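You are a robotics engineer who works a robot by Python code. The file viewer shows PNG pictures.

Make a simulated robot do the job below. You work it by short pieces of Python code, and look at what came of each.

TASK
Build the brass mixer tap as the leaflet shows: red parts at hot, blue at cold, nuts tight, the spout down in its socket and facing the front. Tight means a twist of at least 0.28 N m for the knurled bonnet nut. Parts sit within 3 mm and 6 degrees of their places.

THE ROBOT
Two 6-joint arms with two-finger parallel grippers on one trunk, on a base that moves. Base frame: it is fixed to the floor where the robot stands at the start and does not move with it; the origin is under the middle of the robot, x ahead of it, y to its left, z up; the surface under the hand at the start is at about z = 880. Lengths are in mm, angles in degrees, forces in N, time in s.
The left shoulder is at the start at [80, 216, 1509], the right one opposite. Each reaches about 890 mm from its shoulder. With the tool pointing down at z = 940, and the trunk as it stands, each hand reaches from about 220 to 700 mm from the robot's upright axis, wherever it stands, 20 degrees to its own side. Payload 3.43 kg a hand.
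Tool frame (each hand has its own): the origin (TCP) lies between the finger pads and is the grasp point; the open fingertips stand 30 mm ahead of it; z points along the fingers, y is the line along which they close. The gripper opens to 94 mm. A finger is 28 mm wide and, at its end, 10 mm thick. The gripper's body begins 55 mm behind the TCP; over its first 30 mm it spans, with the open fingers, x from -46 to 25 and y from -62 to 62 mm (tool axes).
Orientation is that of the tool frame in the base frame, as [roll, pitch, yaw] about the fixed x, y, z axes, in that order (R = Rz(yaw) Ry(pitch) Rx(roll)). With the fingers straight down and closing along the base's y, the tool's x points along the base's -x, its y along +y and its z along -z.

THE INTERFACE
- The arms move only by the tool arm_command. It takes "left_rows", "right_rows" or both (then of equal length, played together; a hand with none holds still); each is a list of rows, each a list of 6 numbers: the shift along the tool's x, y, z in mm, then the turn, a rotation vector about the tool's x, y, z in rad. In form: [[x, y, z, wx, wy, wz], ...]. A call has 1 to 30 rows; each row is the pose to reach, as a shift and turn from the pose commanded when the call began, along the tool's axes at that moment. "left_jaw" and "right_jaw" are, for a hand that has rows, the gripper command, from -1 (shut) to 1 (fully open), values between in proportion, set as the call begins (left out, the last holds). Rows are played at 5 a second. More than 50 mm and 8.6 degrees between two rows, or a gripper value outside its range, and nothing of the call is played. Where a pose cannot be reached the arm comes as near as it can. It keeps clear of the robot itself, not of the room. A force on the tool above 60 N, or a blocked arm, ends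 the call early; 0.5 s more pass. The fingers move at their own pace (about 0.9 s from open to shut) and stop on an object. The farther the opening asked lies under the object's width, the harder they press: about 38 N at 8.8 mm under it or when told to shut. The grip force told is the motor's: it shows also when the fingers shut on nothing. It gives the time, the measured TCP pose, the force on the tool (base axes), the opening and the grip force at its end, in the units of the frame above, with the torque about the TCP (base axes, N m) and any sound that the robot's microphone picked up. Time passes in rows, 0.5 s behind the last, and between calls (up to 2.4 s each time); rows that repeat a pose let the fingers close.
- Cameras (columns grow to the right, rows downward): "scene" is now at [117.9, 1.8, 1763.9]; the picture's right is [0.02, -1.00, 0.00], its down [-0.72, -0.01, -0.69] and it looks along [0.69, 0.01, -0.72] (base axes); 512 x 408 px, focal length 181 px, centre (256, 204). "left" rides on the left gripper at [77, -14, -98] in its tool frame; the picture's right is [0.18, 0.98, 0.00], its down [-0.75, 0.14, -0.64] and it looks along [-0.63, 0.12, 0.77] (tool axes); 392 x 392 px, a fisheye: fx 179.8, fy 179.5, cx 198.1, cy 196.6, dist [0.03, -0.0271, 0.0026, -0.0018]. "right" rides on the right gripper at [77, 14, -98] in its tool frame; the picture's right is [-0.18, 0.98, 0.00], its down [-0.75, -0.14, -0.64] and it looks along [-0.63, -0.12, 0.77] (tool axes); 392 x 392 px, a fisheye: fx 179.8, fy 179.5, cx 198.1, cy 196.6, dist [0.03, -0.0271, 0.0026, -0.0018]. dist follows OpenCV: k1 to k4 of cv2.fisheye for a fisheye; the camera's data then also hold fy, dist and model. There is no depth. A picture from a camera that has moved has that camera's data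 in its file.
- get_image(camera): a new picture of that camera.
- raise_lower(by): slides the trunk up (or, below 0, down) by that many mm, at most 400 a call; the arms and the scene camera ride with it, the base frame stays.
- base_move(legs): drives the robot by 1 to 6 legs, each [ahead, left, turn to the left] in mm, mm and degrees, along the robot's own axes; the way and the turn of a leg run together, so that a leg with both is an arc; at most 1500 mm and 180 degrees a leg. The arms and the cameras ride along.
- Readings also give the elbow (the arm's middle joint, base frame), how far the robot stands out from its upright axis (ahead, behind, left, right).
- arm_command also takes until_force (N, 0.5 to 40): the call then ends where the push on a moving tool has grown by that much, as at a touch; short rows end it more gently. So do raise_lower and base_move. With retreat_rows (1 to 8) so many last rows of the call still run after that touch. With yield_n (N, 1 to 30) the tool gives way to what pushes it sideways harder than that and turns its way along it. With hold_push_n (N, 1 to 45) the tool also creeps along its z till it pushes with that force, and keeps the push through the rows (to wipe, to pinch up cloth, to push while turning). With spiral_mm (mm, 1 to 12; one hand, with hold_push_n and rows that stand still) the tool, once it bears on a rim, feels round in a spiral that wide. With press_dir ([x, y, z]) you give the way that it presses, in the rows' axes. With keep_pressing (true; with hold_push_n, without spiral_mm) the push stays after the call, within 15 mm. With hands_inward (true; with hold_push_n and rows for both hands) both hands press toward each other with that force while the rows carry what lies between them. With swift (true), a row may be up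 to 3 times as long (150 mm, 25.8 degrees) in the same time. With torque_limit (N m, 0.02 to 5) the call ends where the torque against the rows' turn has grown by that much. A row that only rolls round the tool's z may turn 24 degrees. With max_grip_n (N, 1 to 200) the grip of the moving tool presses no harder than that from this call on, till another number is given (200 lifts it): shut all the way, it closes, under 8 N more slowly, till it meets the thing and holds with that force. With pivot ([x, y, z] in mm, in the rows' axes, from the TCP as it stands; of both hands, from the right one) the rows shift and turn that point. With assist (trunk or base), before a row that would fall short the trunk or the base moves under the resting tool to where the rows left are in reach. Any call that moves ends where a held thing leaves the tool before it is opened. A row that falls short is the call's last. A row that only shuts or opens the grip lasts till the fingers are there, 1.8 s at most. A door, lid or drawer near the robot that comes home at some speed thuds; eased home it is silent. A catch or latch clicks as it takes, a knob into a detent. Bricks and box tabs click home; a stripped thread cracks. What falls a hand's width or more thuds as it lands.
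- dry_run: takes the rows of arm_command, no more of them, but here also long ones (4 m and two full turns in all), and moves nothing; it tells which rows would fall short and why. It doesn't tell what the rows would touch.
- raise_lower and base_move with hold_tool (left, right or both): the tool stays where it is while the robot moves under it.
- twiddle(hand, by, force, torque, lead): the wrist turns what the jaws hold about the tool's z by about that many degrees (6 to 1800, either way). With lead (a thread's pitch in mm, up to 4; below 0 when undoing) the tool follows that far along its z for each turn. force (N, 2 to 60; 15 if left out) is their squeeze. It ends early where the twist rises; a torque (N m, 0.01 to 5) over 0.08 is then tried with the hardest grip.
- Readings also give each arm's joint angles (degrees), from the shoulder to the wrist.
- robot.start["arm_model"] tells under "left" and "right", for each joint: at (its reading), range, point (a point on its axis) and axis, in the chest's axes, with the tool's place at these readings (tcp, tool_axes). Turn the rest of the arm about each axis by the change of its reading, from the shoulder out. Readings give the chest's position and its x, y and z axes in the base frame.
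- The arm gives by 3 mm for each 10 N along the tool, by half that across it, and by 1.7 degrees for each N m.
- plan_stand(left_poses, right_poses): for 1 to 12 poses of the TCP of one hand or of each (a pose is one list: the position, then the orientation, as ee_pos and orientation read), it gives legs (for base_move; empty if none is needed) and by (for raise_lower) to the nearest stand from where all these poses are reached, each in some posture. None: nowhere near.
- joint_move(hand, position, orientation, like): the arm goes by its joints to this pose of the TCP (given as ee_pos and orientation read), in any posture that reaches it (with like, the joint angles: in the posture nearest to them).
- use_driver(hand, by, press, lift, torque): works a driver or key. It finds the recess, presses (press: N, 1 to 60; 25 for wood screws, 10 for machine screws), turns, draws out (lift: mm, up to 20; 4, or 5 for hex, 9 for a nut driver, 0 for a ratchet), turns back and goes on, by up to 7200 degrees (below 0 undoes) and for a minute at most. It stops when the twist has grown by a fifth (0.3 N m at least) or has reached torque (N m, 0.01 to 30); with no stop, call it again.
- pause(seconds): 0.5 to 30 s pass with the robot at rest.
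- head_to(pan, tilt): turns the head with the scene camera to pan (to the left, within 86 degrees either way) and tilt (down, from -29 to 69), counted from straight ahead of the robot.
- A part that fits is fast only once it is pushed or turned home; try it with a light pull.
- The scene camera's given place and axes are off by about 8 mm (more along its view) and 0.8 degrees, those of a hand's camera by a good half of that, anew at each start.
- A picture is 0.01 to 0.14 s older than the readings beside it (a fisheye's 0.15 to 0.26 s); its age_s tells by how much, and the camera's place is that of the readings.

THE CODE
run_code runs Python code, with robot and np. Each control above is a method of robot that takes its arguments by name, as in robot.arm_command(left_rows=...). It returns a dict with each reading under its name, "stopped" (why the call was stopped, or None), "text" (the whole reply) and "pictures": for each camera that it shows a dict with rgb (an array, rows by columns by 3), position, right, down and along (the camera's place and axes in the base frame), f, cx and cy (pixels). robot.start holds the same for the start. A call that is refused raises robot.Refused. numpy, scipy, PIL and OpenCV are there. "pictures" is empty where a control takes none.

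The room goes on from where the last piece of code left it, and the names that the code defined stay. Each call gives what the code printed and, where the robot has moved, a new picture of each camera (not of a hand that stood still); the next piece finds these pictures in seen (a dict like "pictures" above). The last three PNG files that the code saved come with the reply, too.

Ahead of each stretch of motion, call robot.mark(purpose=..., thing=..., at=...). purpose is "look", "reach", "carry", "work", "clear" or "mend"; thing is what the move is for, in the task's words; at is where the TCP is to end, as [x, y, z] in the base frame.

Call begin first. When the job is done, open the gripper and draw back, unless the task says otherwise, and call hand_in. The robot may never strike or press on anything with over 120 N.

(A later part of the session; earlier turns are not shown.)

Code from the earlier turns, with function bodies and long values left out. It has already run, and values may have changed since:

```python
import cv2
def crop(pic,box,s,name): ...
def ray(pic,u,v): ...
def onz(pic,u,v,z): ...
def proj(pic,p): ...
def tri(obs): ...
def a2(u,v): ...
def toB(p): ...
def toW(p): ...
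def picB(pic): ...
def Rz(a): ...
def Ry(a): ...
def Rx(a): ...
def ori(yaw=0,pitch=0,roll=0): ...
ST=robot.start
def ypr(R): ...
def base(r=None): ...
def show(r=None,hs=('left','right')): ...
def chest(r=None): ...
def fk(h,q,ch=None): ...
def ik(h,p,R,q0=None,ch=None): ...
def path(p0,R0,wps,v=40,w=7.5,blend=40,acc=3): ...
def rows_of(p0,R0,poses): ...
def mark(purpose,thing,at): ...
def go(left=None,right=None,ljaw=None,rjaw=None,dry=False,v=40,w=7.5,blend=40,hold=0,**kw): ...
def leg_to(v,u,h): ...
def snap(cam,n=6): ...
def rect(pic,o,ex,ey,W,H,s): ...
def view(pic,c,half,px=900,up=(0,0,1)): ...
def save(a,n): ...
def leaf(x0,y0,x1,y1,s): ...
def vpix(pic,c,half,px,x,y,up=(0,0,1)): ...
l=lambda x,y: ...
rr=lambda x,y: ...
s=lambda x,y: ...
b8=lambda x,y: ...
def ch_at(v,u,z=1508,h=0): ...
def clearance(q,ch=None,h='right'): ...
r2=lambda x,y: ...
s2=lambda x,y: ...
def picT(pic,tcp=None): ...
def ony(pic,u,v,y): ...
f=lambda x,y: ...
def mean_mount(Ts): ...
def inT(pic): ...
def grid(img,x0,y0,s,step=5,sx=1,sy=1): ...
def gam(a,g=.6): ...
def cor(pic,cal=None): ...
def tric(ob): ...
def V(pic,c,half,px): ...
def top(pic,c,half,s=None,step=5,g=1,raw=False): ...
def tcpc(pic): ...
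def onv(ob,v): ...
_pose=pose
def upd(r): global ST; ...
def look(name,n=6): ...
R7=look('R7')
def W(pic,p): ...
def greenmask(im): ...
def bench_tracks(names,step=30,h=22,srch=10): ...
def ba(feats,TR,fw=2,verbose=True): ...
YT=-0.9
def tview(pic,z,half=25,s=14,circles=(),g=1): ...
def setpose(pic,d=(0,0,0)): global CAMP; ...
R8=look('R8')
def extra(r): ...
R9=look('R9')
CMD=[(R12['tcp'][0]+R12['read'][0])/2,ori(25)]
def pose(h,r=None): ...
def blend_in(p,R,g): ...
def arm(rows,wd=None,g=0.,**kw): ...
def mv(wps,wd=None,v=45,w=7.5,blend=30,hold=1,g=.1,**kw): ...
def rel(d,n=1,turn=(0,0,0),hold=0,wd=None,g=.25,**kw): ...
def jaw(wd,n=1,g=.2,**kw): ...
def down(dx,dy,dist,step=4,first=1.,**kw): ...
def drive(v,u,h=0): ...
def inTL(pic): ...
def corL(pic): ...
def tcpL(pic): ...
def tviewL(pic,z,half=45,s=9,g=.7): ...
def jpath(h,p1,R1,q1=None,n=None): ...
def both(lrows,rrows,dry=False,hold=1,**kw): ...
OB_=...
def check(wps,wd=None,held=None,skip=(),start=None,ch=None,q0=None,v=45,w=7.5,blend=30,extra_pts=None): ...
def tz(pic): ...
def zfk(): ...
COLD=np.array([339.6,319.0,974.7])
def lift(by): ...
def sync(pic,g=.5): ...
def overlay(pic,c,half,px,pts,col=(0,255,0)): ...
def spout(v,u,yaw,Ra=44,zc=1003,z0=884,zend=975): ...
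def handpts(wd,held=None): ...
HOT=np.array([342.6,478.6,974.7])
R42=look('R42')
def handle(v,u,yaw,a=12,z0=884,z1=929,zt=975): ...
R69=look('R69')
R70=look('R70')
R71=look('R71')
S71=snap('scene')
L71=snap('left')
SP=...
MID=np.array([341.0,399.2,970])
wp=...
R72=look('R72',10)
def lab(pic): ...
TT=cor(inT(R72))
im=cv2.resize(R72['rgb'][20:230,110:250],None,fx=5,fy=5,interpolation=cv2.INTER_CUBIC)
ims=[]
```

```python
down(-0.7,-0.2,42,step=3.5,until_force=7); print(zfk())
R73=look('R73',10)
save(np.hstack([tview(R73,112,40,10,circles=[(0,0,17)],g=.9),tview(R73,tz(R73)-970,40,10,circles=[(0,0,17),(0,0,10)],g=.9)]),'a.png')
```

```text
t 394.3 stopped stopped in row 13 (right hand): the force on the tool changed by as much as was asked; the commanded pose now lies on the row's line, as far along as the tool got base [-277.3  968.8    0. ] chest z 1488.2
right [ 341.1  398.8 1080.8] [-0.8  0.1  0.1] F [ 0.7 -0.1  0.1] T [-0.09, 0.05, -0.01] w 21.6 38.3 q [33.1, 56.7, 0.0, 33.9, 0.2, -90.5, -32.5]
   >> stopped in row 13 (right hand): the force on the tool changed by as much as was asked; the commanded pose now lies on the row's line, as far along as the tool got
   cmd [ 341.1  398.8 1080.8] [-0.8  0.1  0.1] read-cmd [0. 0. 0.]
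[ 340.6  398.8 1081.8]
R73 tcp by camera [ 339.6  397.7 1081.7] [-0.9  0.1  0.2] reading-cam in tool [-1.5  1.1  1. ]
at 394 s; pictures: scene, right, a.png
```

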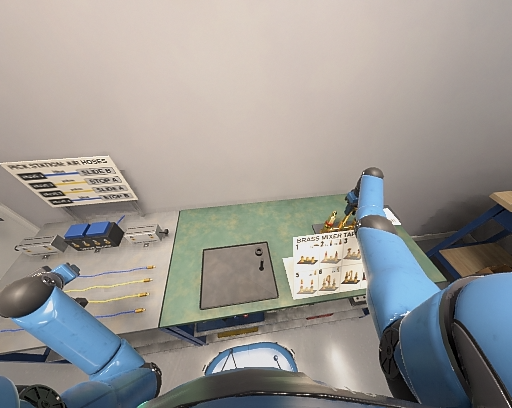

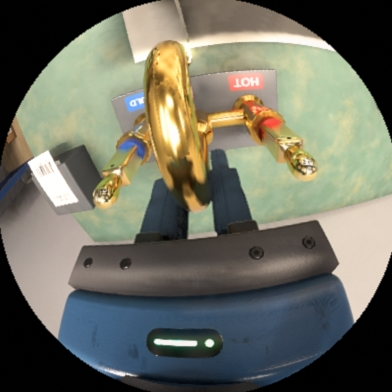

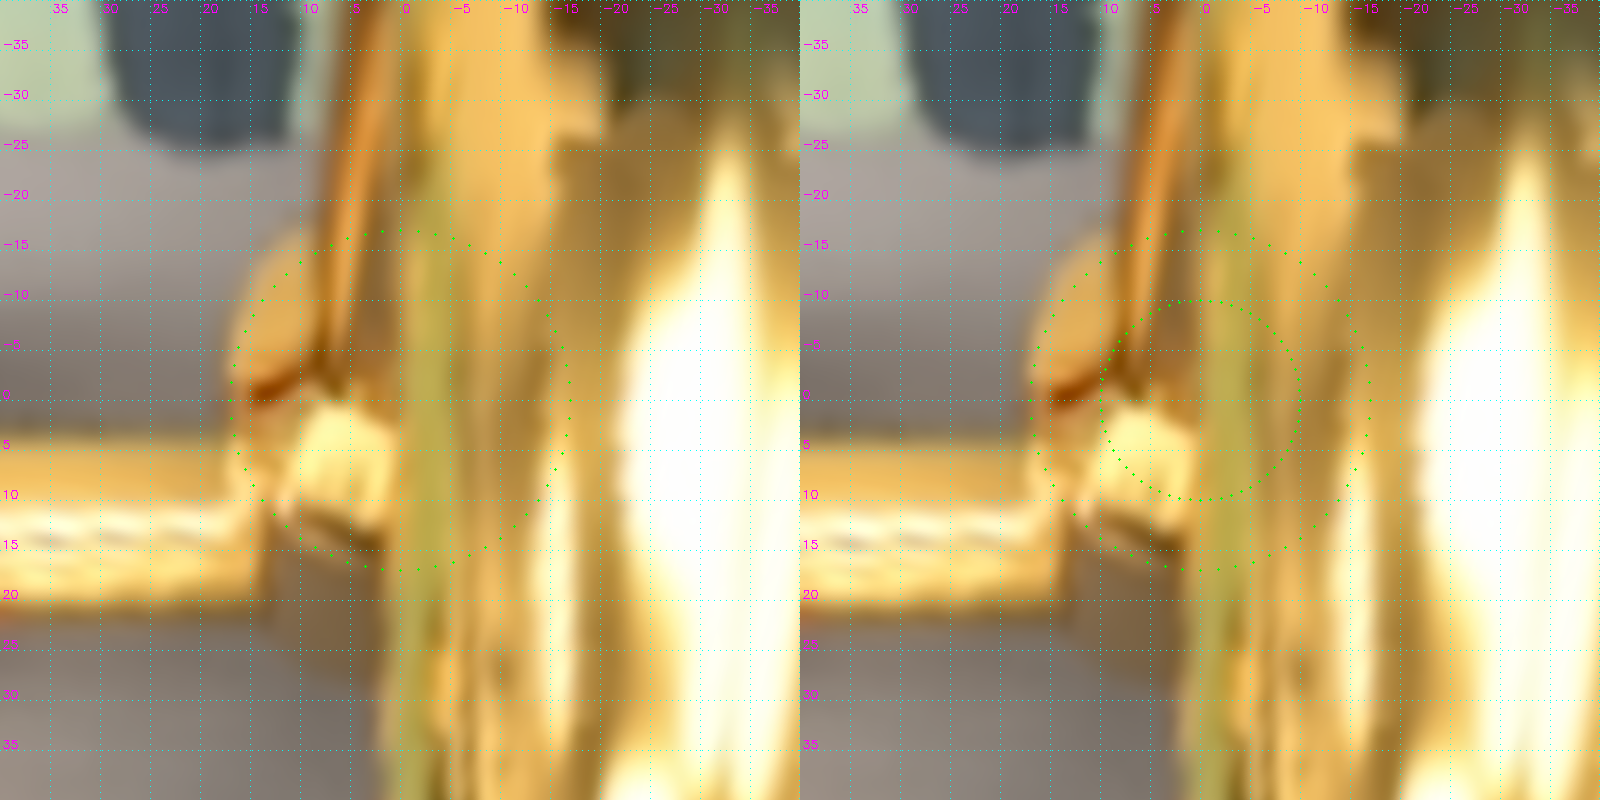

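```python
mark('work','press the spout home',[340,399,1081])
r=arm([[0,0,z,0,0,0] for z in(2,5,8,11,14,17)],until_force=22); print(zfk()); blend_in(*_pose('right'),1.)
R74=look('R74',10)
save(np.hstack([tview(R73,112,40,10,circles=[(0,0,17)],g=.9),tview(R74,112,40,10,circles=[(0,0,17)],g=.9)]),'a.png')
```

```text
t 396.2 stopped stopped in row 6 (right hand): the force on the tool changed by as much as was asked; the commanded pose now lies on the row's line, as far along as the tool got base [-277.3  968.8    0. ] chest z 1488.5
right [ 343.7  398.  1081.5] [-0.8  0.3 -0.1] F [-0.7  1.2  3. ] T [0.03, -0.1, -0.02] w 21.6 37.3 q [33.1, 58.1, 0.0, 30.8, 0.2, -88.8, -32.5]
   >> stopped in row 6 (right hand): the force on the tool changed by as much as was asked; the commanded pose now lies on the row's line, as far along as the tool got
   cmd [ 343.7  398.  1081.5] [-0.8  0.3 -0.1] read-cmd [0. 0. 0.]
[ 342.3  397.6 1081.6]
R74 tcp by camera [ 341.7  397.2 1081.8] [-0.8  0.4  0. ] reading-cam in tool [-2.   0.8  0.3]
at 396 s; pictures: scene, a.png
```

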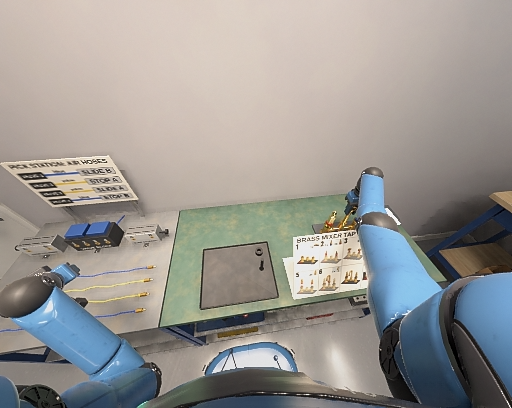

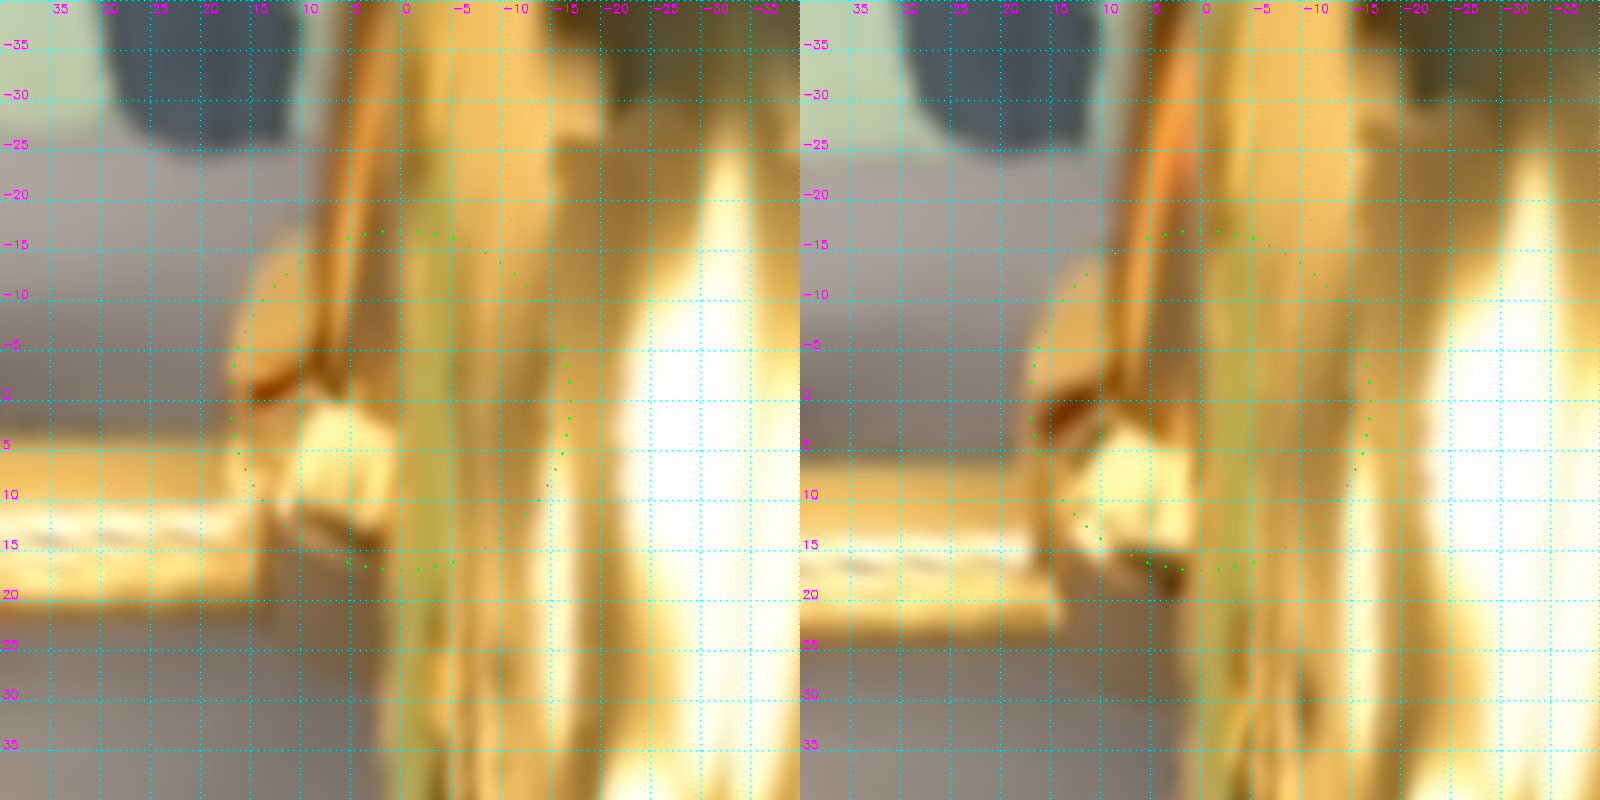

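```python
sync(R74,.6)
mark('clear','spout',[365,640,1075])
jaw(46,g=.5)
R75=look('R75',8); sync(R75,.5)
for i,v_ in enumerate(np.linspace(341,255,9)): OB_['sp%d'%i]=[v_,399,11,1124]
wp=[([343,398.5,1182],ori(YT,2)),([372,530,1160],ori(YT,4)),([365,640,1075],ori(YT-20,0))]
check(wp,blend=20); go(right=wp,dry=True,v=40,blend=20)
assert check(wp,blend=20,skip=['sp%d'%i for i in range(5)])
mv(wp,v=40,blend=20,hold=2)
R76=look('R76',12); S76=snap('scene',10)
sp=spout(341,399,YT,Ra=42.2,zc=1008+61.3,z0=960,zend=1036)
save(np.hstack([view(cor(R76),[325,400,1010],150,950),overlay(R76,[325,400,1010],150,950,sp)]),'a.png')
save(view(cor(R76),[341,420,980],70,1000),'b.png')
crop(S76,(290,190,400,260),10,'c.png')
```

```text
t 398.3 stopped None base [-277.4  968.8    0. ] chest z 1488.1
right [ 343.9  396.1 1081.2] [-0.7 -0.1  0.3] F [-0.5 -0.5 -0.3] T [-0.03, -0.04, -0.01] w 45.7 0.0 q [33.1, 58.8, 0.0, 29.6, 0.3, -88.7, -32.5]
   >> left_mean force: [-0.22, 0.17, -0.17]
   >> right_mean force: [-0.36, 0.46, -0.54]
   cmd [ 343.5  396.9 1081.4] [-0.8  0.1  0.1] read-cmd [ 0.4 -0.8 -0.2]
R75 tcp by camera [ 342.9  397.6 1081.7] [-0.7 -0.   0.4] reading-cam in tool [-1.  -1.5  0.5]
rows 11 forearm clearance 43.1 ik err 0.0 wrist -110.0 elbow 35.0 roll -32.0 10.0 {'coldhandle': 22, 'hothandle': 26, 'sp0': 7, 'sp1': 7, 'sp2': 7, 'sp3': 7, 'sp4': 11, 'sp5': 20, 'sp6': 31, 'sp7': 34, 'sp8': 34, 'easel': 36}
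12 every row is in reach
rows 11 forearm clearance 43.1 ik err 0.0 wrist -110.0 elbow 35.0 roll -32.0 10.0 {'coldhandle': 22, 'hothandle': 26, 'sp5': 20, 'sp6': 31, 'sp7': 34, 'sp8': 34, 'easel': 36}
t 401.7 stopped None base [-277.4  968.8    0. ] chest z 1488.1
right [ 365.3  642.5 1070.2] [-20.8   0.3  -0.2] F [-1.3 -0.4  0.6] T [-0.05, -0.02, -0.02] w 45.7 0.0 q [10.7, 38.5, 0.0, 66.7, -0.2, -105.1, 9.8]
   >> left_mean force: [-0.03, -0.05, -0.19]
   >> right_mean force: [0.12, -0.07, -0.23]
   cmd [ 365.   640.3 1074.5] [-20.9   0.   -0. ] read-cmd [ 0.3  2.3 -4.3]
R76 tcp by camera [ 363.7  642.4 1070.4] [-20.8   0.2  -0.1] reading-cam in tool [-1.5  0.7  0.2]
at 402 s; pictures: scene, right, a.png, b.png, c.png
```

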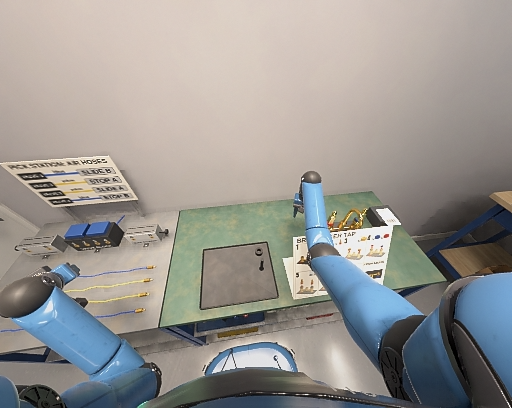

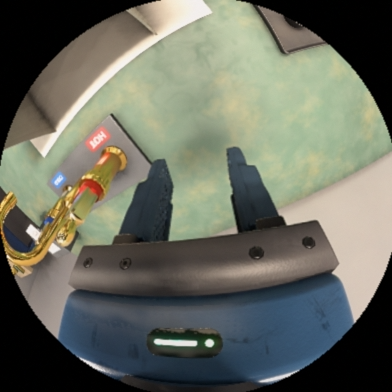

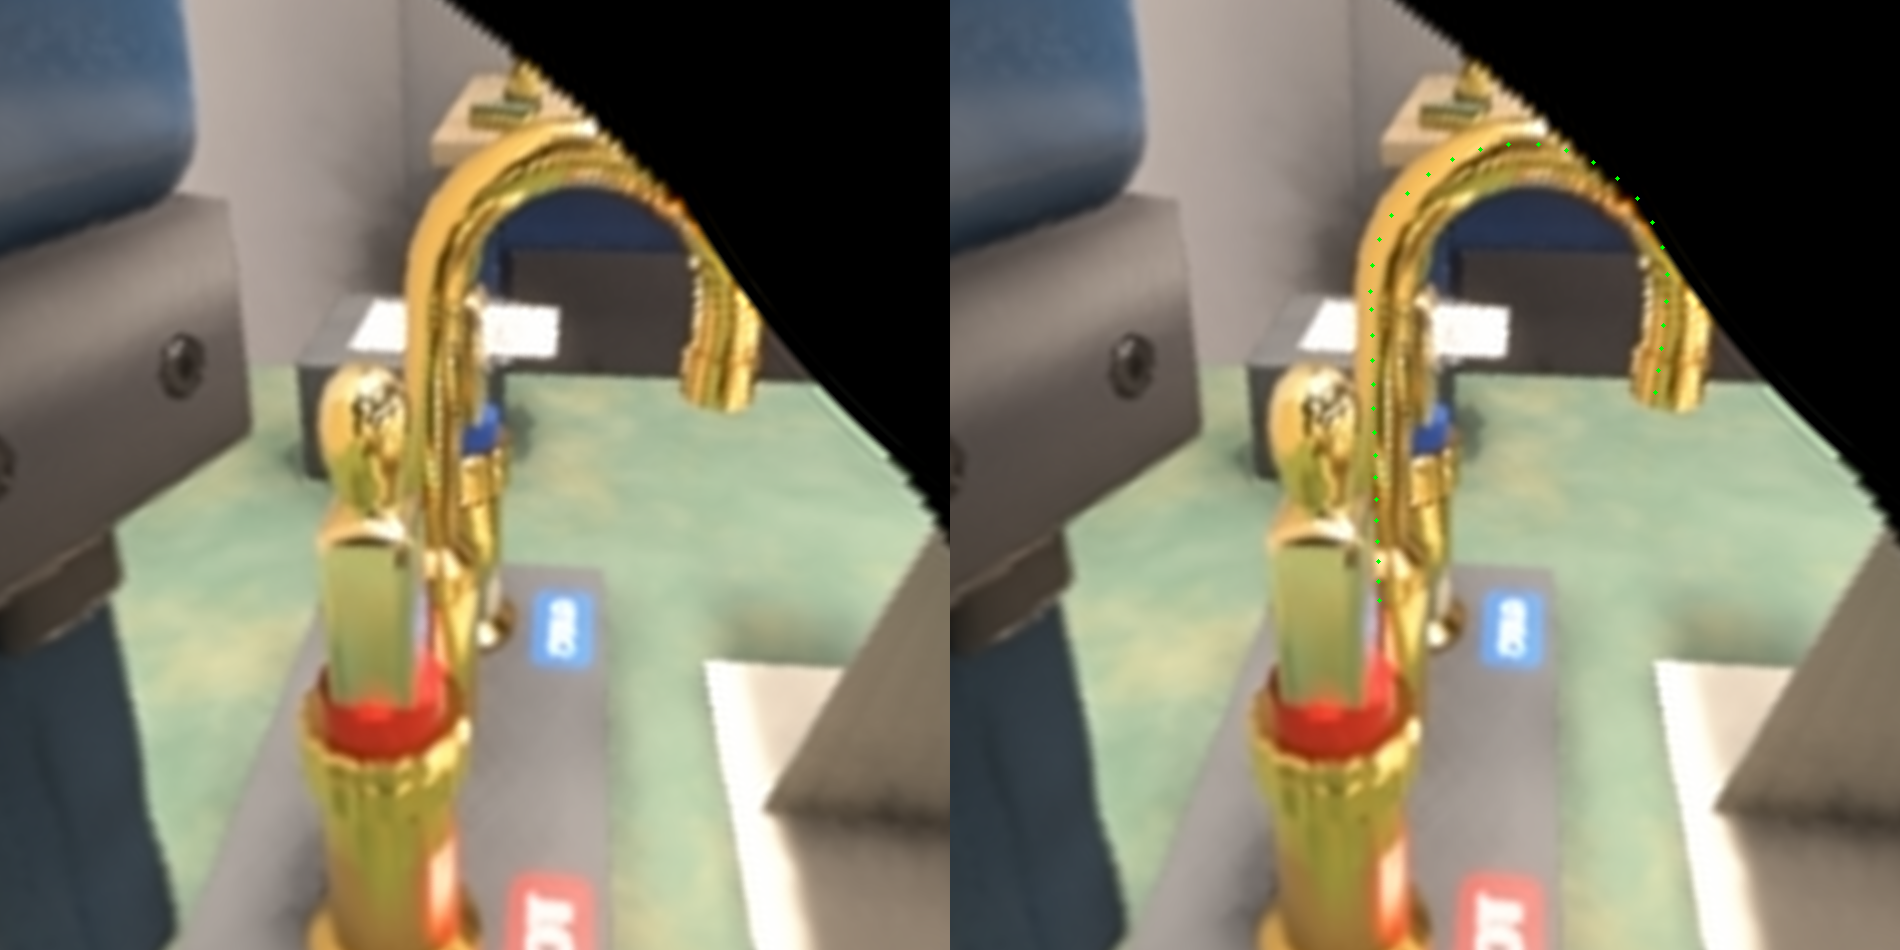

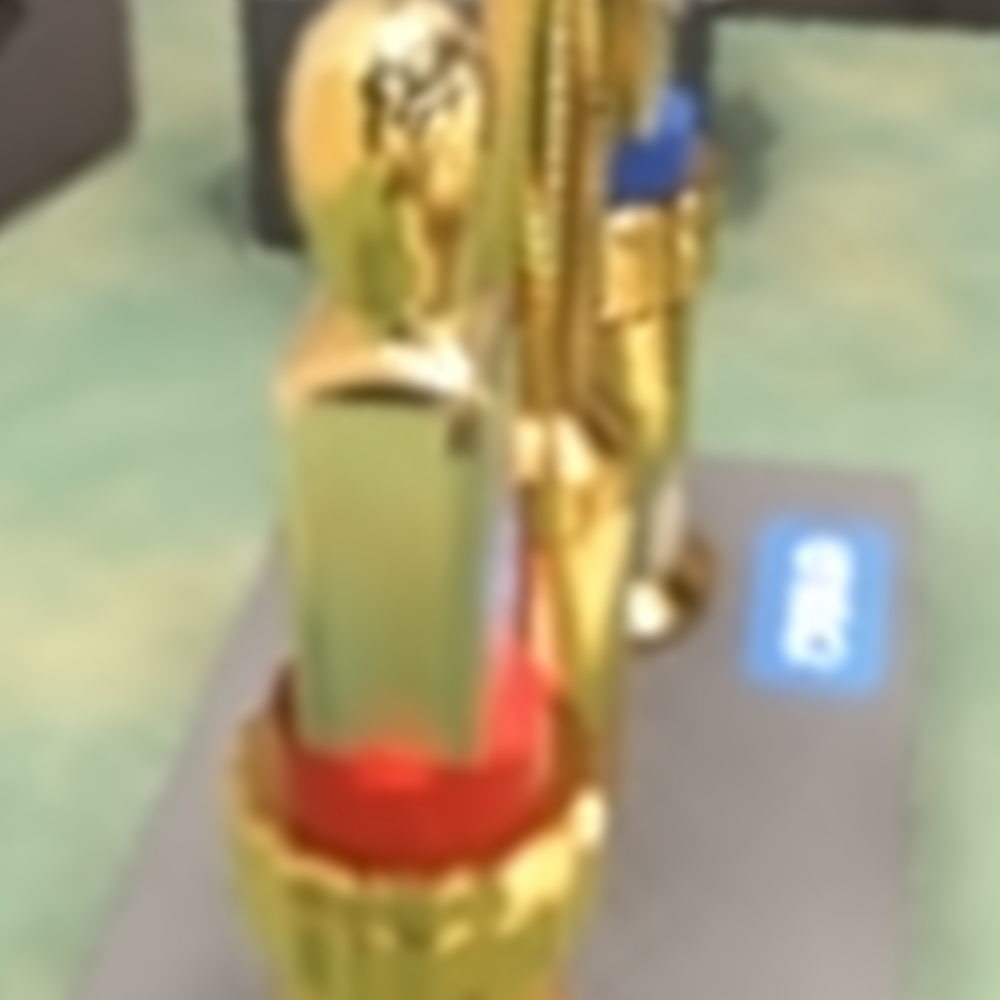

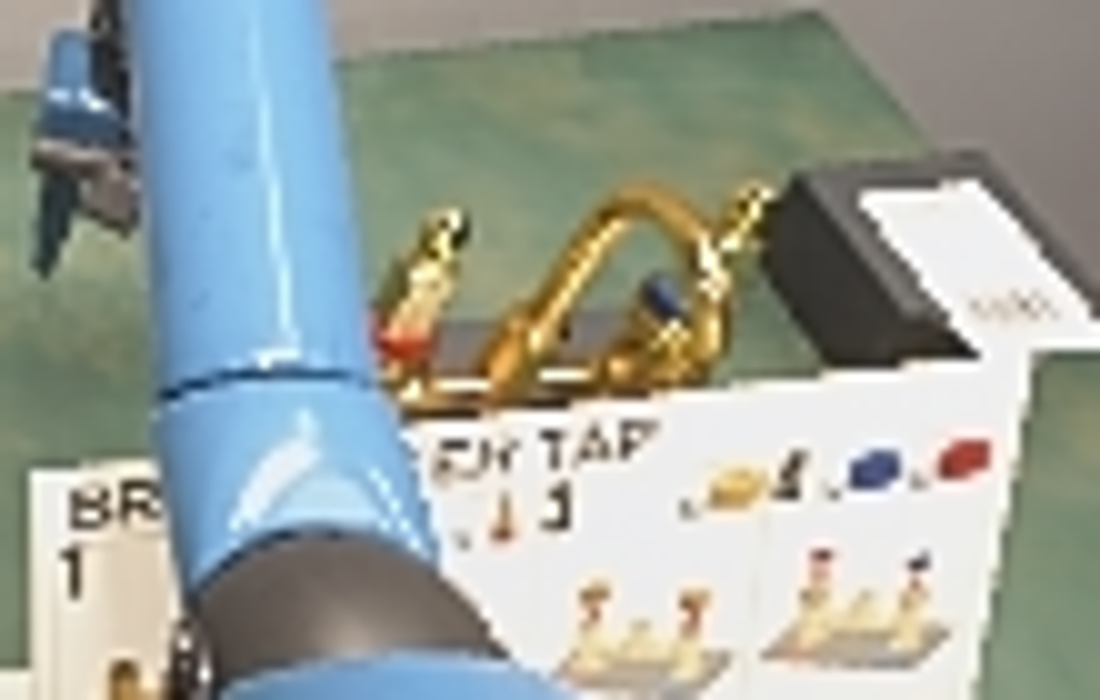

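```python
from PIL import Image
for cam in ['scene','right']:
    r = robot.get_image(camera=cam)
    p = r['pictures'][cam]
    im = Image.fromarray(p['rgb'])
    im = im.resize((im.width*2, im.height*2), Image.LANCZOS)
    im.save(f'final_{cam}.png')
    globals()['F_'+cam] = p
    print(cam, p['position'], p['along'])
print(r['text'])
print(HOT, MID, COLD)
```

```text
scene [1022.4  744.1 1741.6] [ 0.4 -0.6 -0.7]
right [1131.   224.5 1167.8] [ 0.1 -0.6 -0.8]
taken
[342.6 478.6 974.7] [341.  399.2 970. ] [339.6 319.  974.7]
at 402 s; pictures: final_scene.png, final_right.png
```

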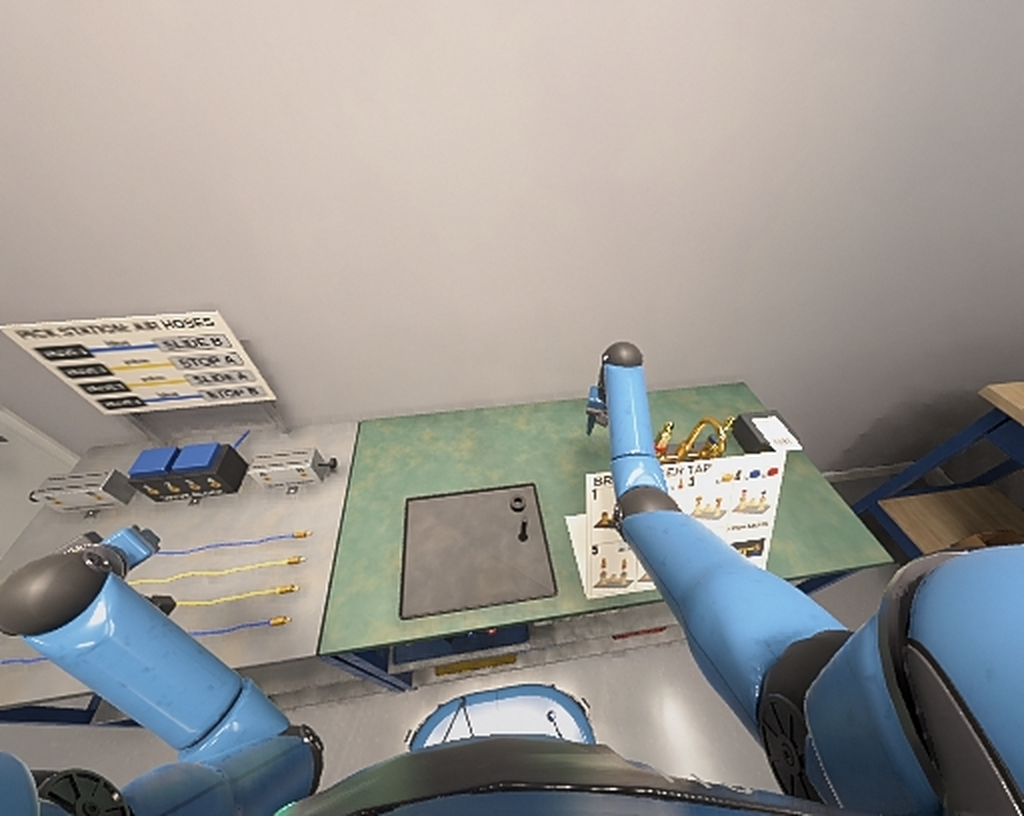

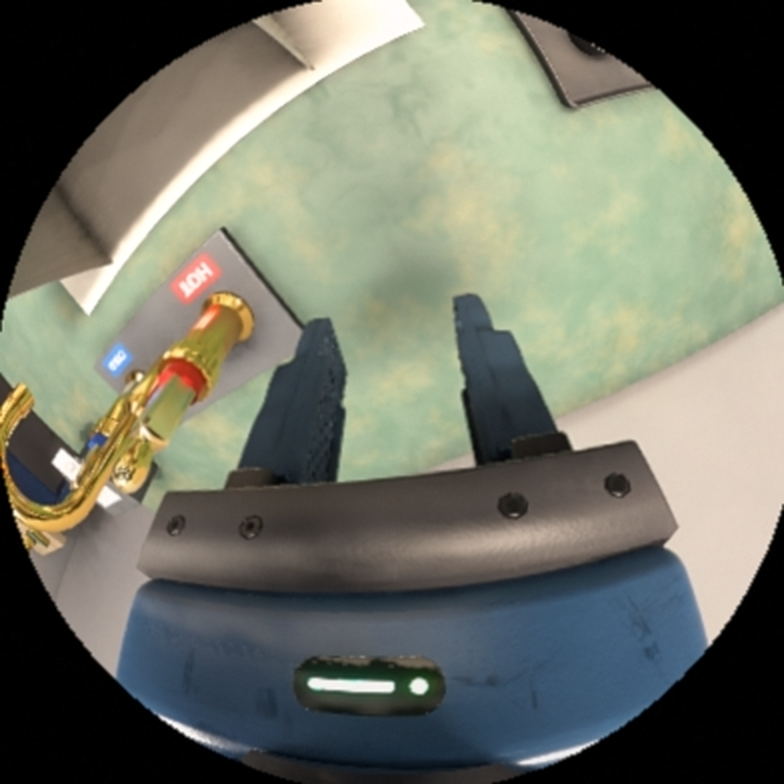

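```python
import os, glob
names=[k for k,v in globals().items() if isinstance(v,dict) and 'rgb' in v]
print(names)
print(sorted(glob.glob('*.png'), key=os.path.getmtime)[:40])
im=Image.fromarray(F_scene['rgb']).crop((230,230,300,290)).resize((980,840),Image.LANCZOS); im.save('tray_left.png')
```

```text
['S0', 'R1', 'L1', 'S1', 'p', 'R2', 'S2', 'L2', 'pic', 'T', 'R3', 'pc', 'R3b', 'R4', 'R5', 'R6', 'S6', 'C6', 'R7', 'TN', 'R8', 'R9', 'R10', 'R11', 'R12', 'R13', 'R14', 'R15', 'S15', 'S16', 'S17', 'R17', 'L17', 'C17', 'S18', 'L18', 'R18', 'L19', 'R19', 'S19', 'L20', 'L21', 'L22', 'R23', 'L23', 'R24', 'L24', 'R25', 'L25', 'R26', 'R27', 'R28', 'R29', 'R30', 'R31', 'R32', 'R33', 'R34', 'R35', 'R36', 'R37', 'R38', 'R39', 'R40', 'R41', 'R42', 'R43', 'R44', 'R45', 'R46', 'R47', 'R48', 'R49', 'R50', 'R51', 'R52', 'R53', 'R54', 'R55', 'R56', 'R57', 'R58', 'R59', 'R60', 'R61', 'R62', 'R63', 'R64', 'R65', 'R66', 'R67', 'R68', 'R69', 'R70', 'R71', 'S71', 'L71', 'R72', 'ref', 'TT', 'R73', 'R74', 'R75', 'R76', 'S76', 'F_scene', 'F_right']
['a.png', 'b.png', 'c.png', 'final_scene.png', 'final_right.png']
at 402 s; pictures: tray_left.png
```

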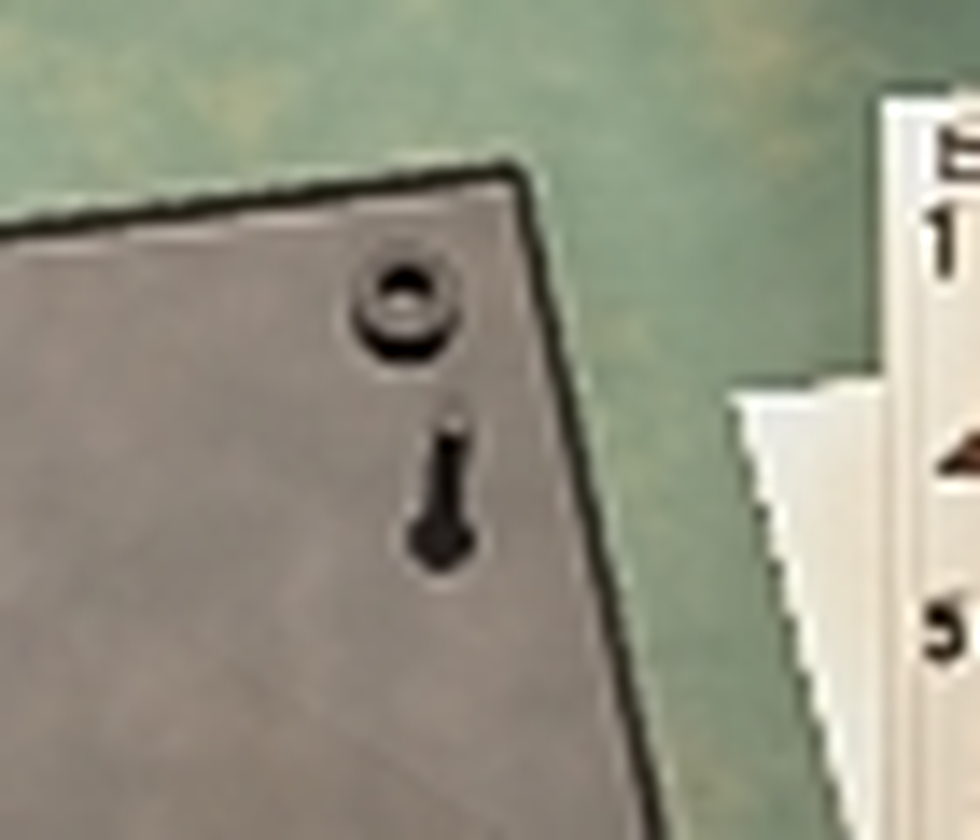

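```python
for n,k in (('a.png','S1'),('b.png','S2')):
    p=globals()[k]; im=Image.fromarray(p['rgb']); im.resize((im.width*2,im.height*2),Image.LANCZOS).save(n)
im=Image.fromarray(S71['rgb']).crop((190,170,420,320)).resize((1150,750),Image.LANCZOS); im.save('c.png')
```

```text
at 402 s; pictures: a.png, b.png, c.png
```

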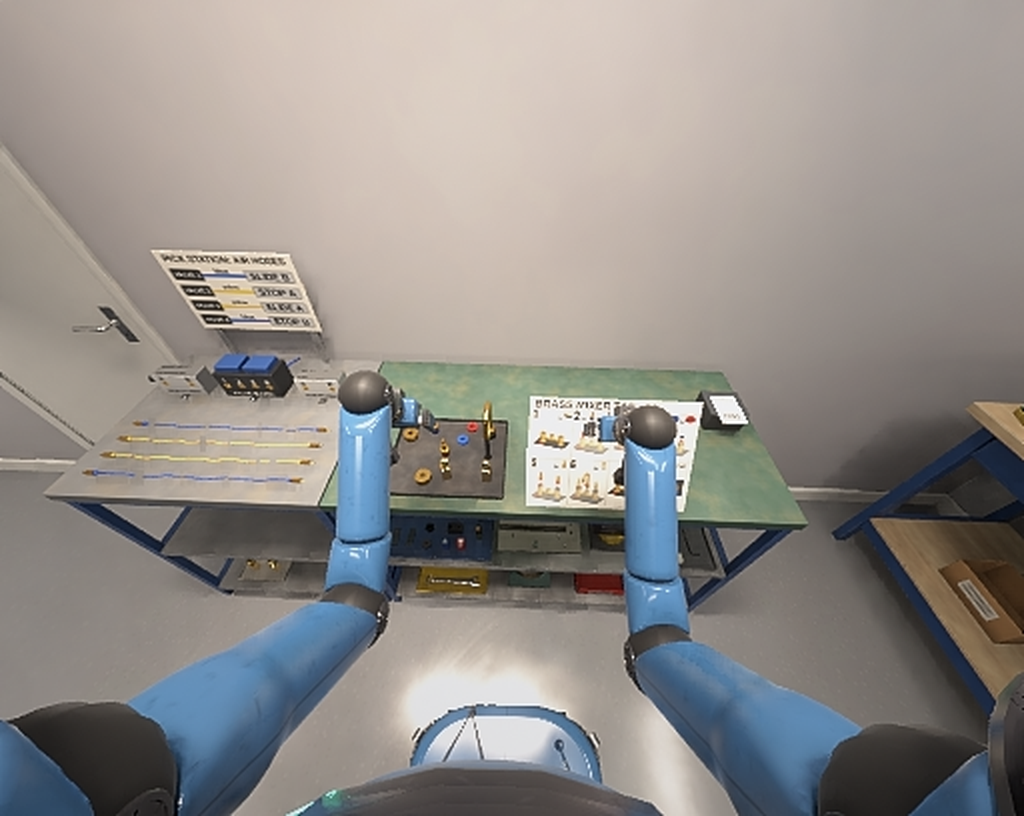

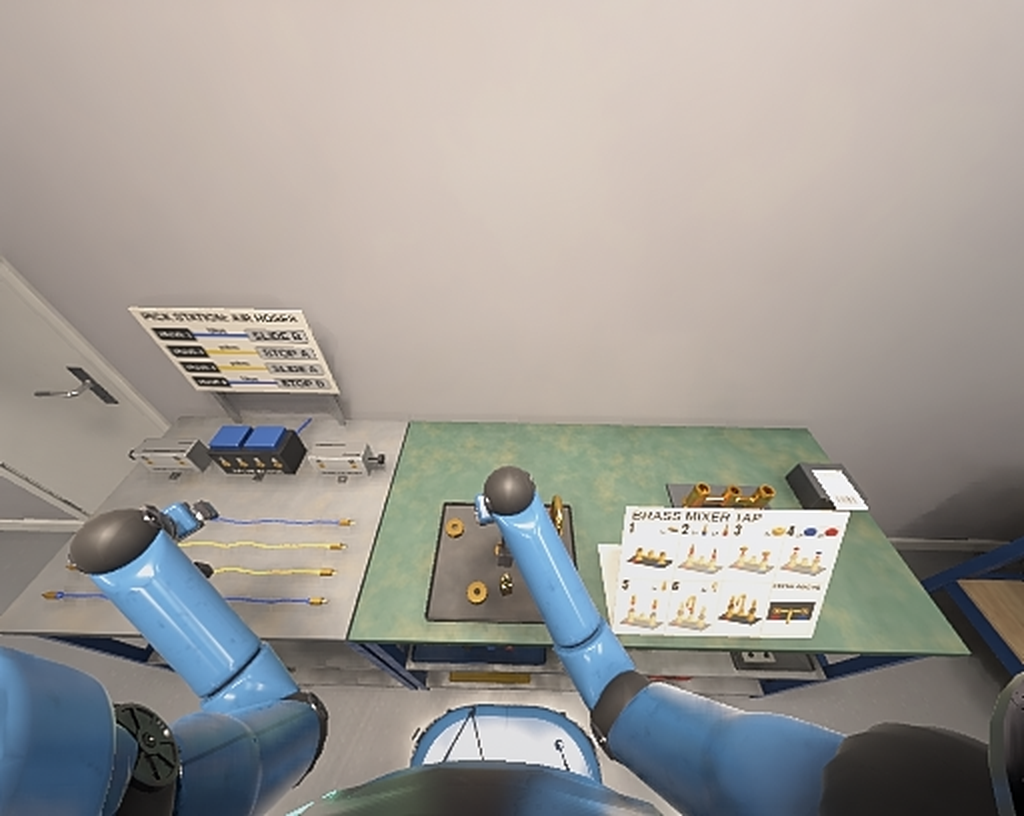

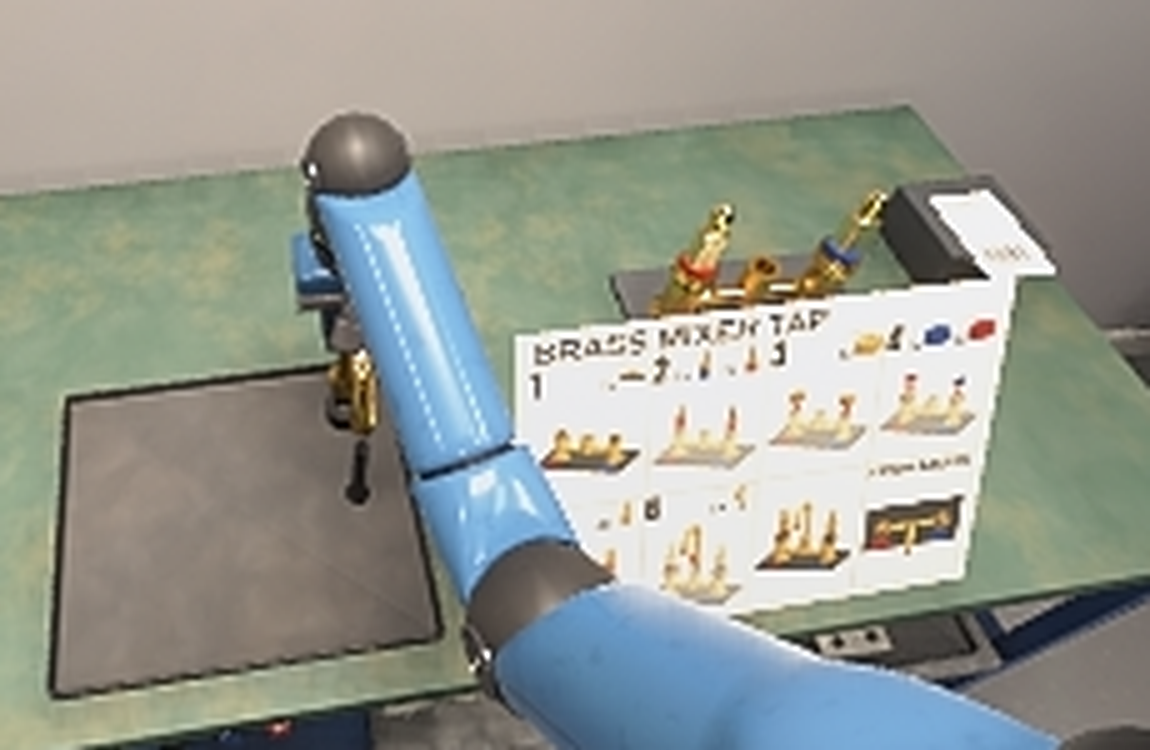

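```python
for k in ['R73','R74','R75','R76','S76']:
    print(k, globals()[k]['position'])
ims=[Image.fromarray(globals()[k]['rgb']).resize((600,600),Image.LANCZOS) for k in ['R74','R75','R76']]
W=Image.new('RGB',(1800,600))
for i,m in enumerate(ims): W.paste(m,(600*i,0))
W.save('a.png')
save(view(R76,[320,400,1020],130,900),'b.png')
save(view(S76,[320,400,1020],130,900),'c.png')
```

```text
R73 [ 263.1  413.8 1179.4]
R74 [ 264.8  413.4 1179.1]
R75 [ 266.6  413.1 1179.6]
R76 [ 297.3  684.  1167.8]
S76 [-160.1  953.4 1741.6]
at 402 s; pictures: a.png, b.png, c.png
```

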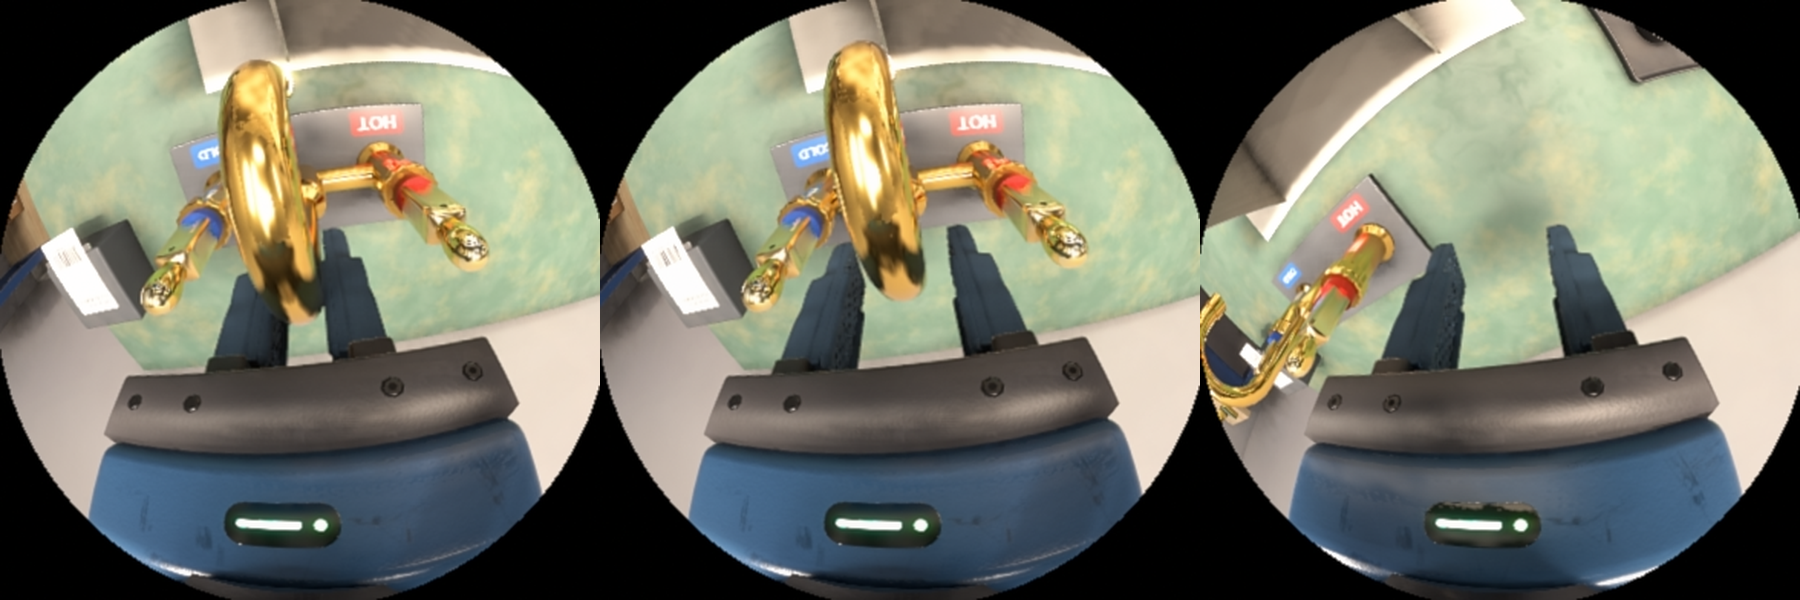

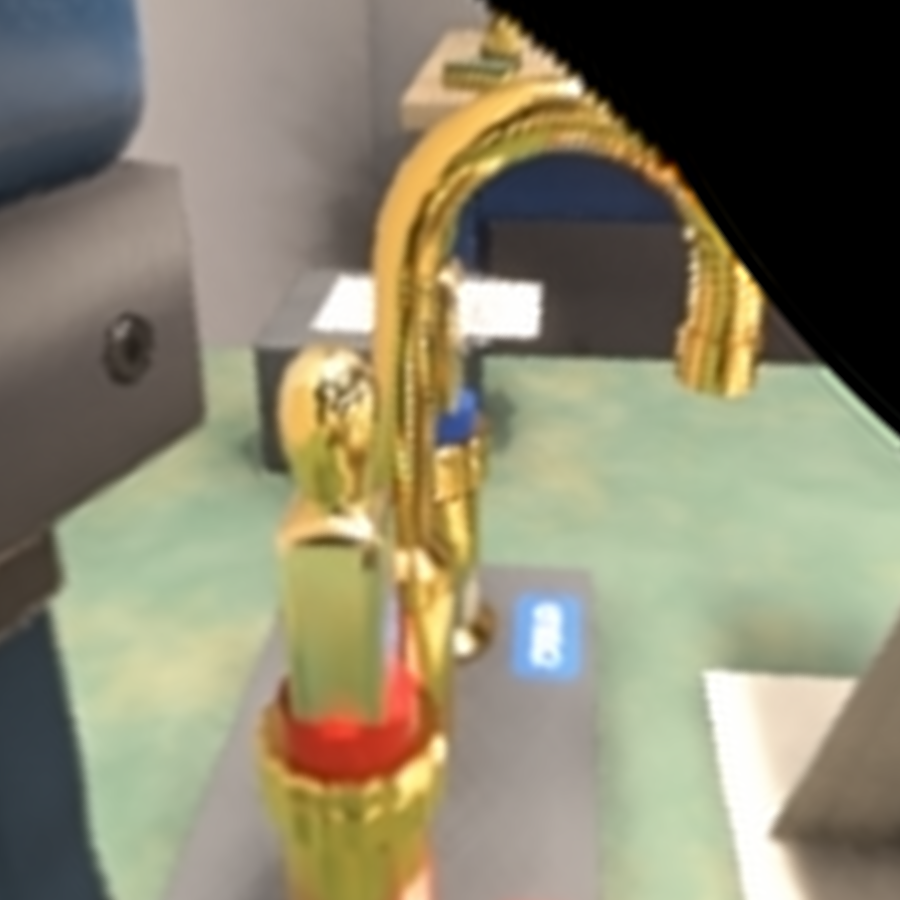

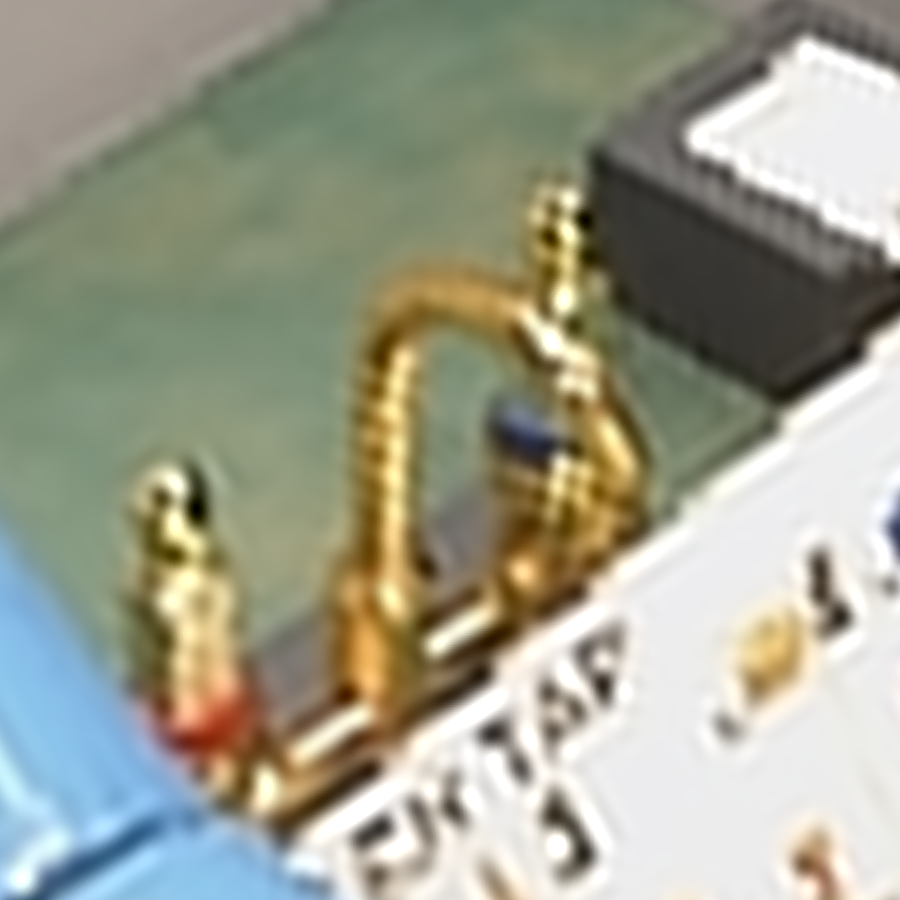

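```python
# find height offset of the seated spout by overlays, and compare yaw -7, -0.9, +5
def ov(pic,c,half,px,sets):
    q=cor(pic); im=view(q,c,half,px); c=np.array(c,float); d=c-q['position']; D=np.linalg.norm(d); d/=D
    ex=np.cross(d,[0,0,1]); ex/=np.linalg.norm(ex); ey=np.cross(d,ex)
    for pts,col in sets:
        Y=np.array(pts)-q['position']
        for x,y in zip(Y@ex/(Y@d)*D,Y@ey/(Y@d)*D): cv2.circle(im,(int(round((x/half+1)*px/2)),int(round((y/half+1)*px/2))),3,col,-1)
    return im
dz=60
save(ov(R76,[320,400,1020],130,900,[(spout(341,399.2,-0.9)+[0,0,dz],(0,255,0))]),'a.png')
A=top(R74,[300,399.2,1104],60,s=6,step=10); B=top(R75,[300,399.2,1104],60,s=6,step=10)
save(np.hstack([A,B]),'b.png')
```

```text
at 402 s; pictures: a.png, b.png
```

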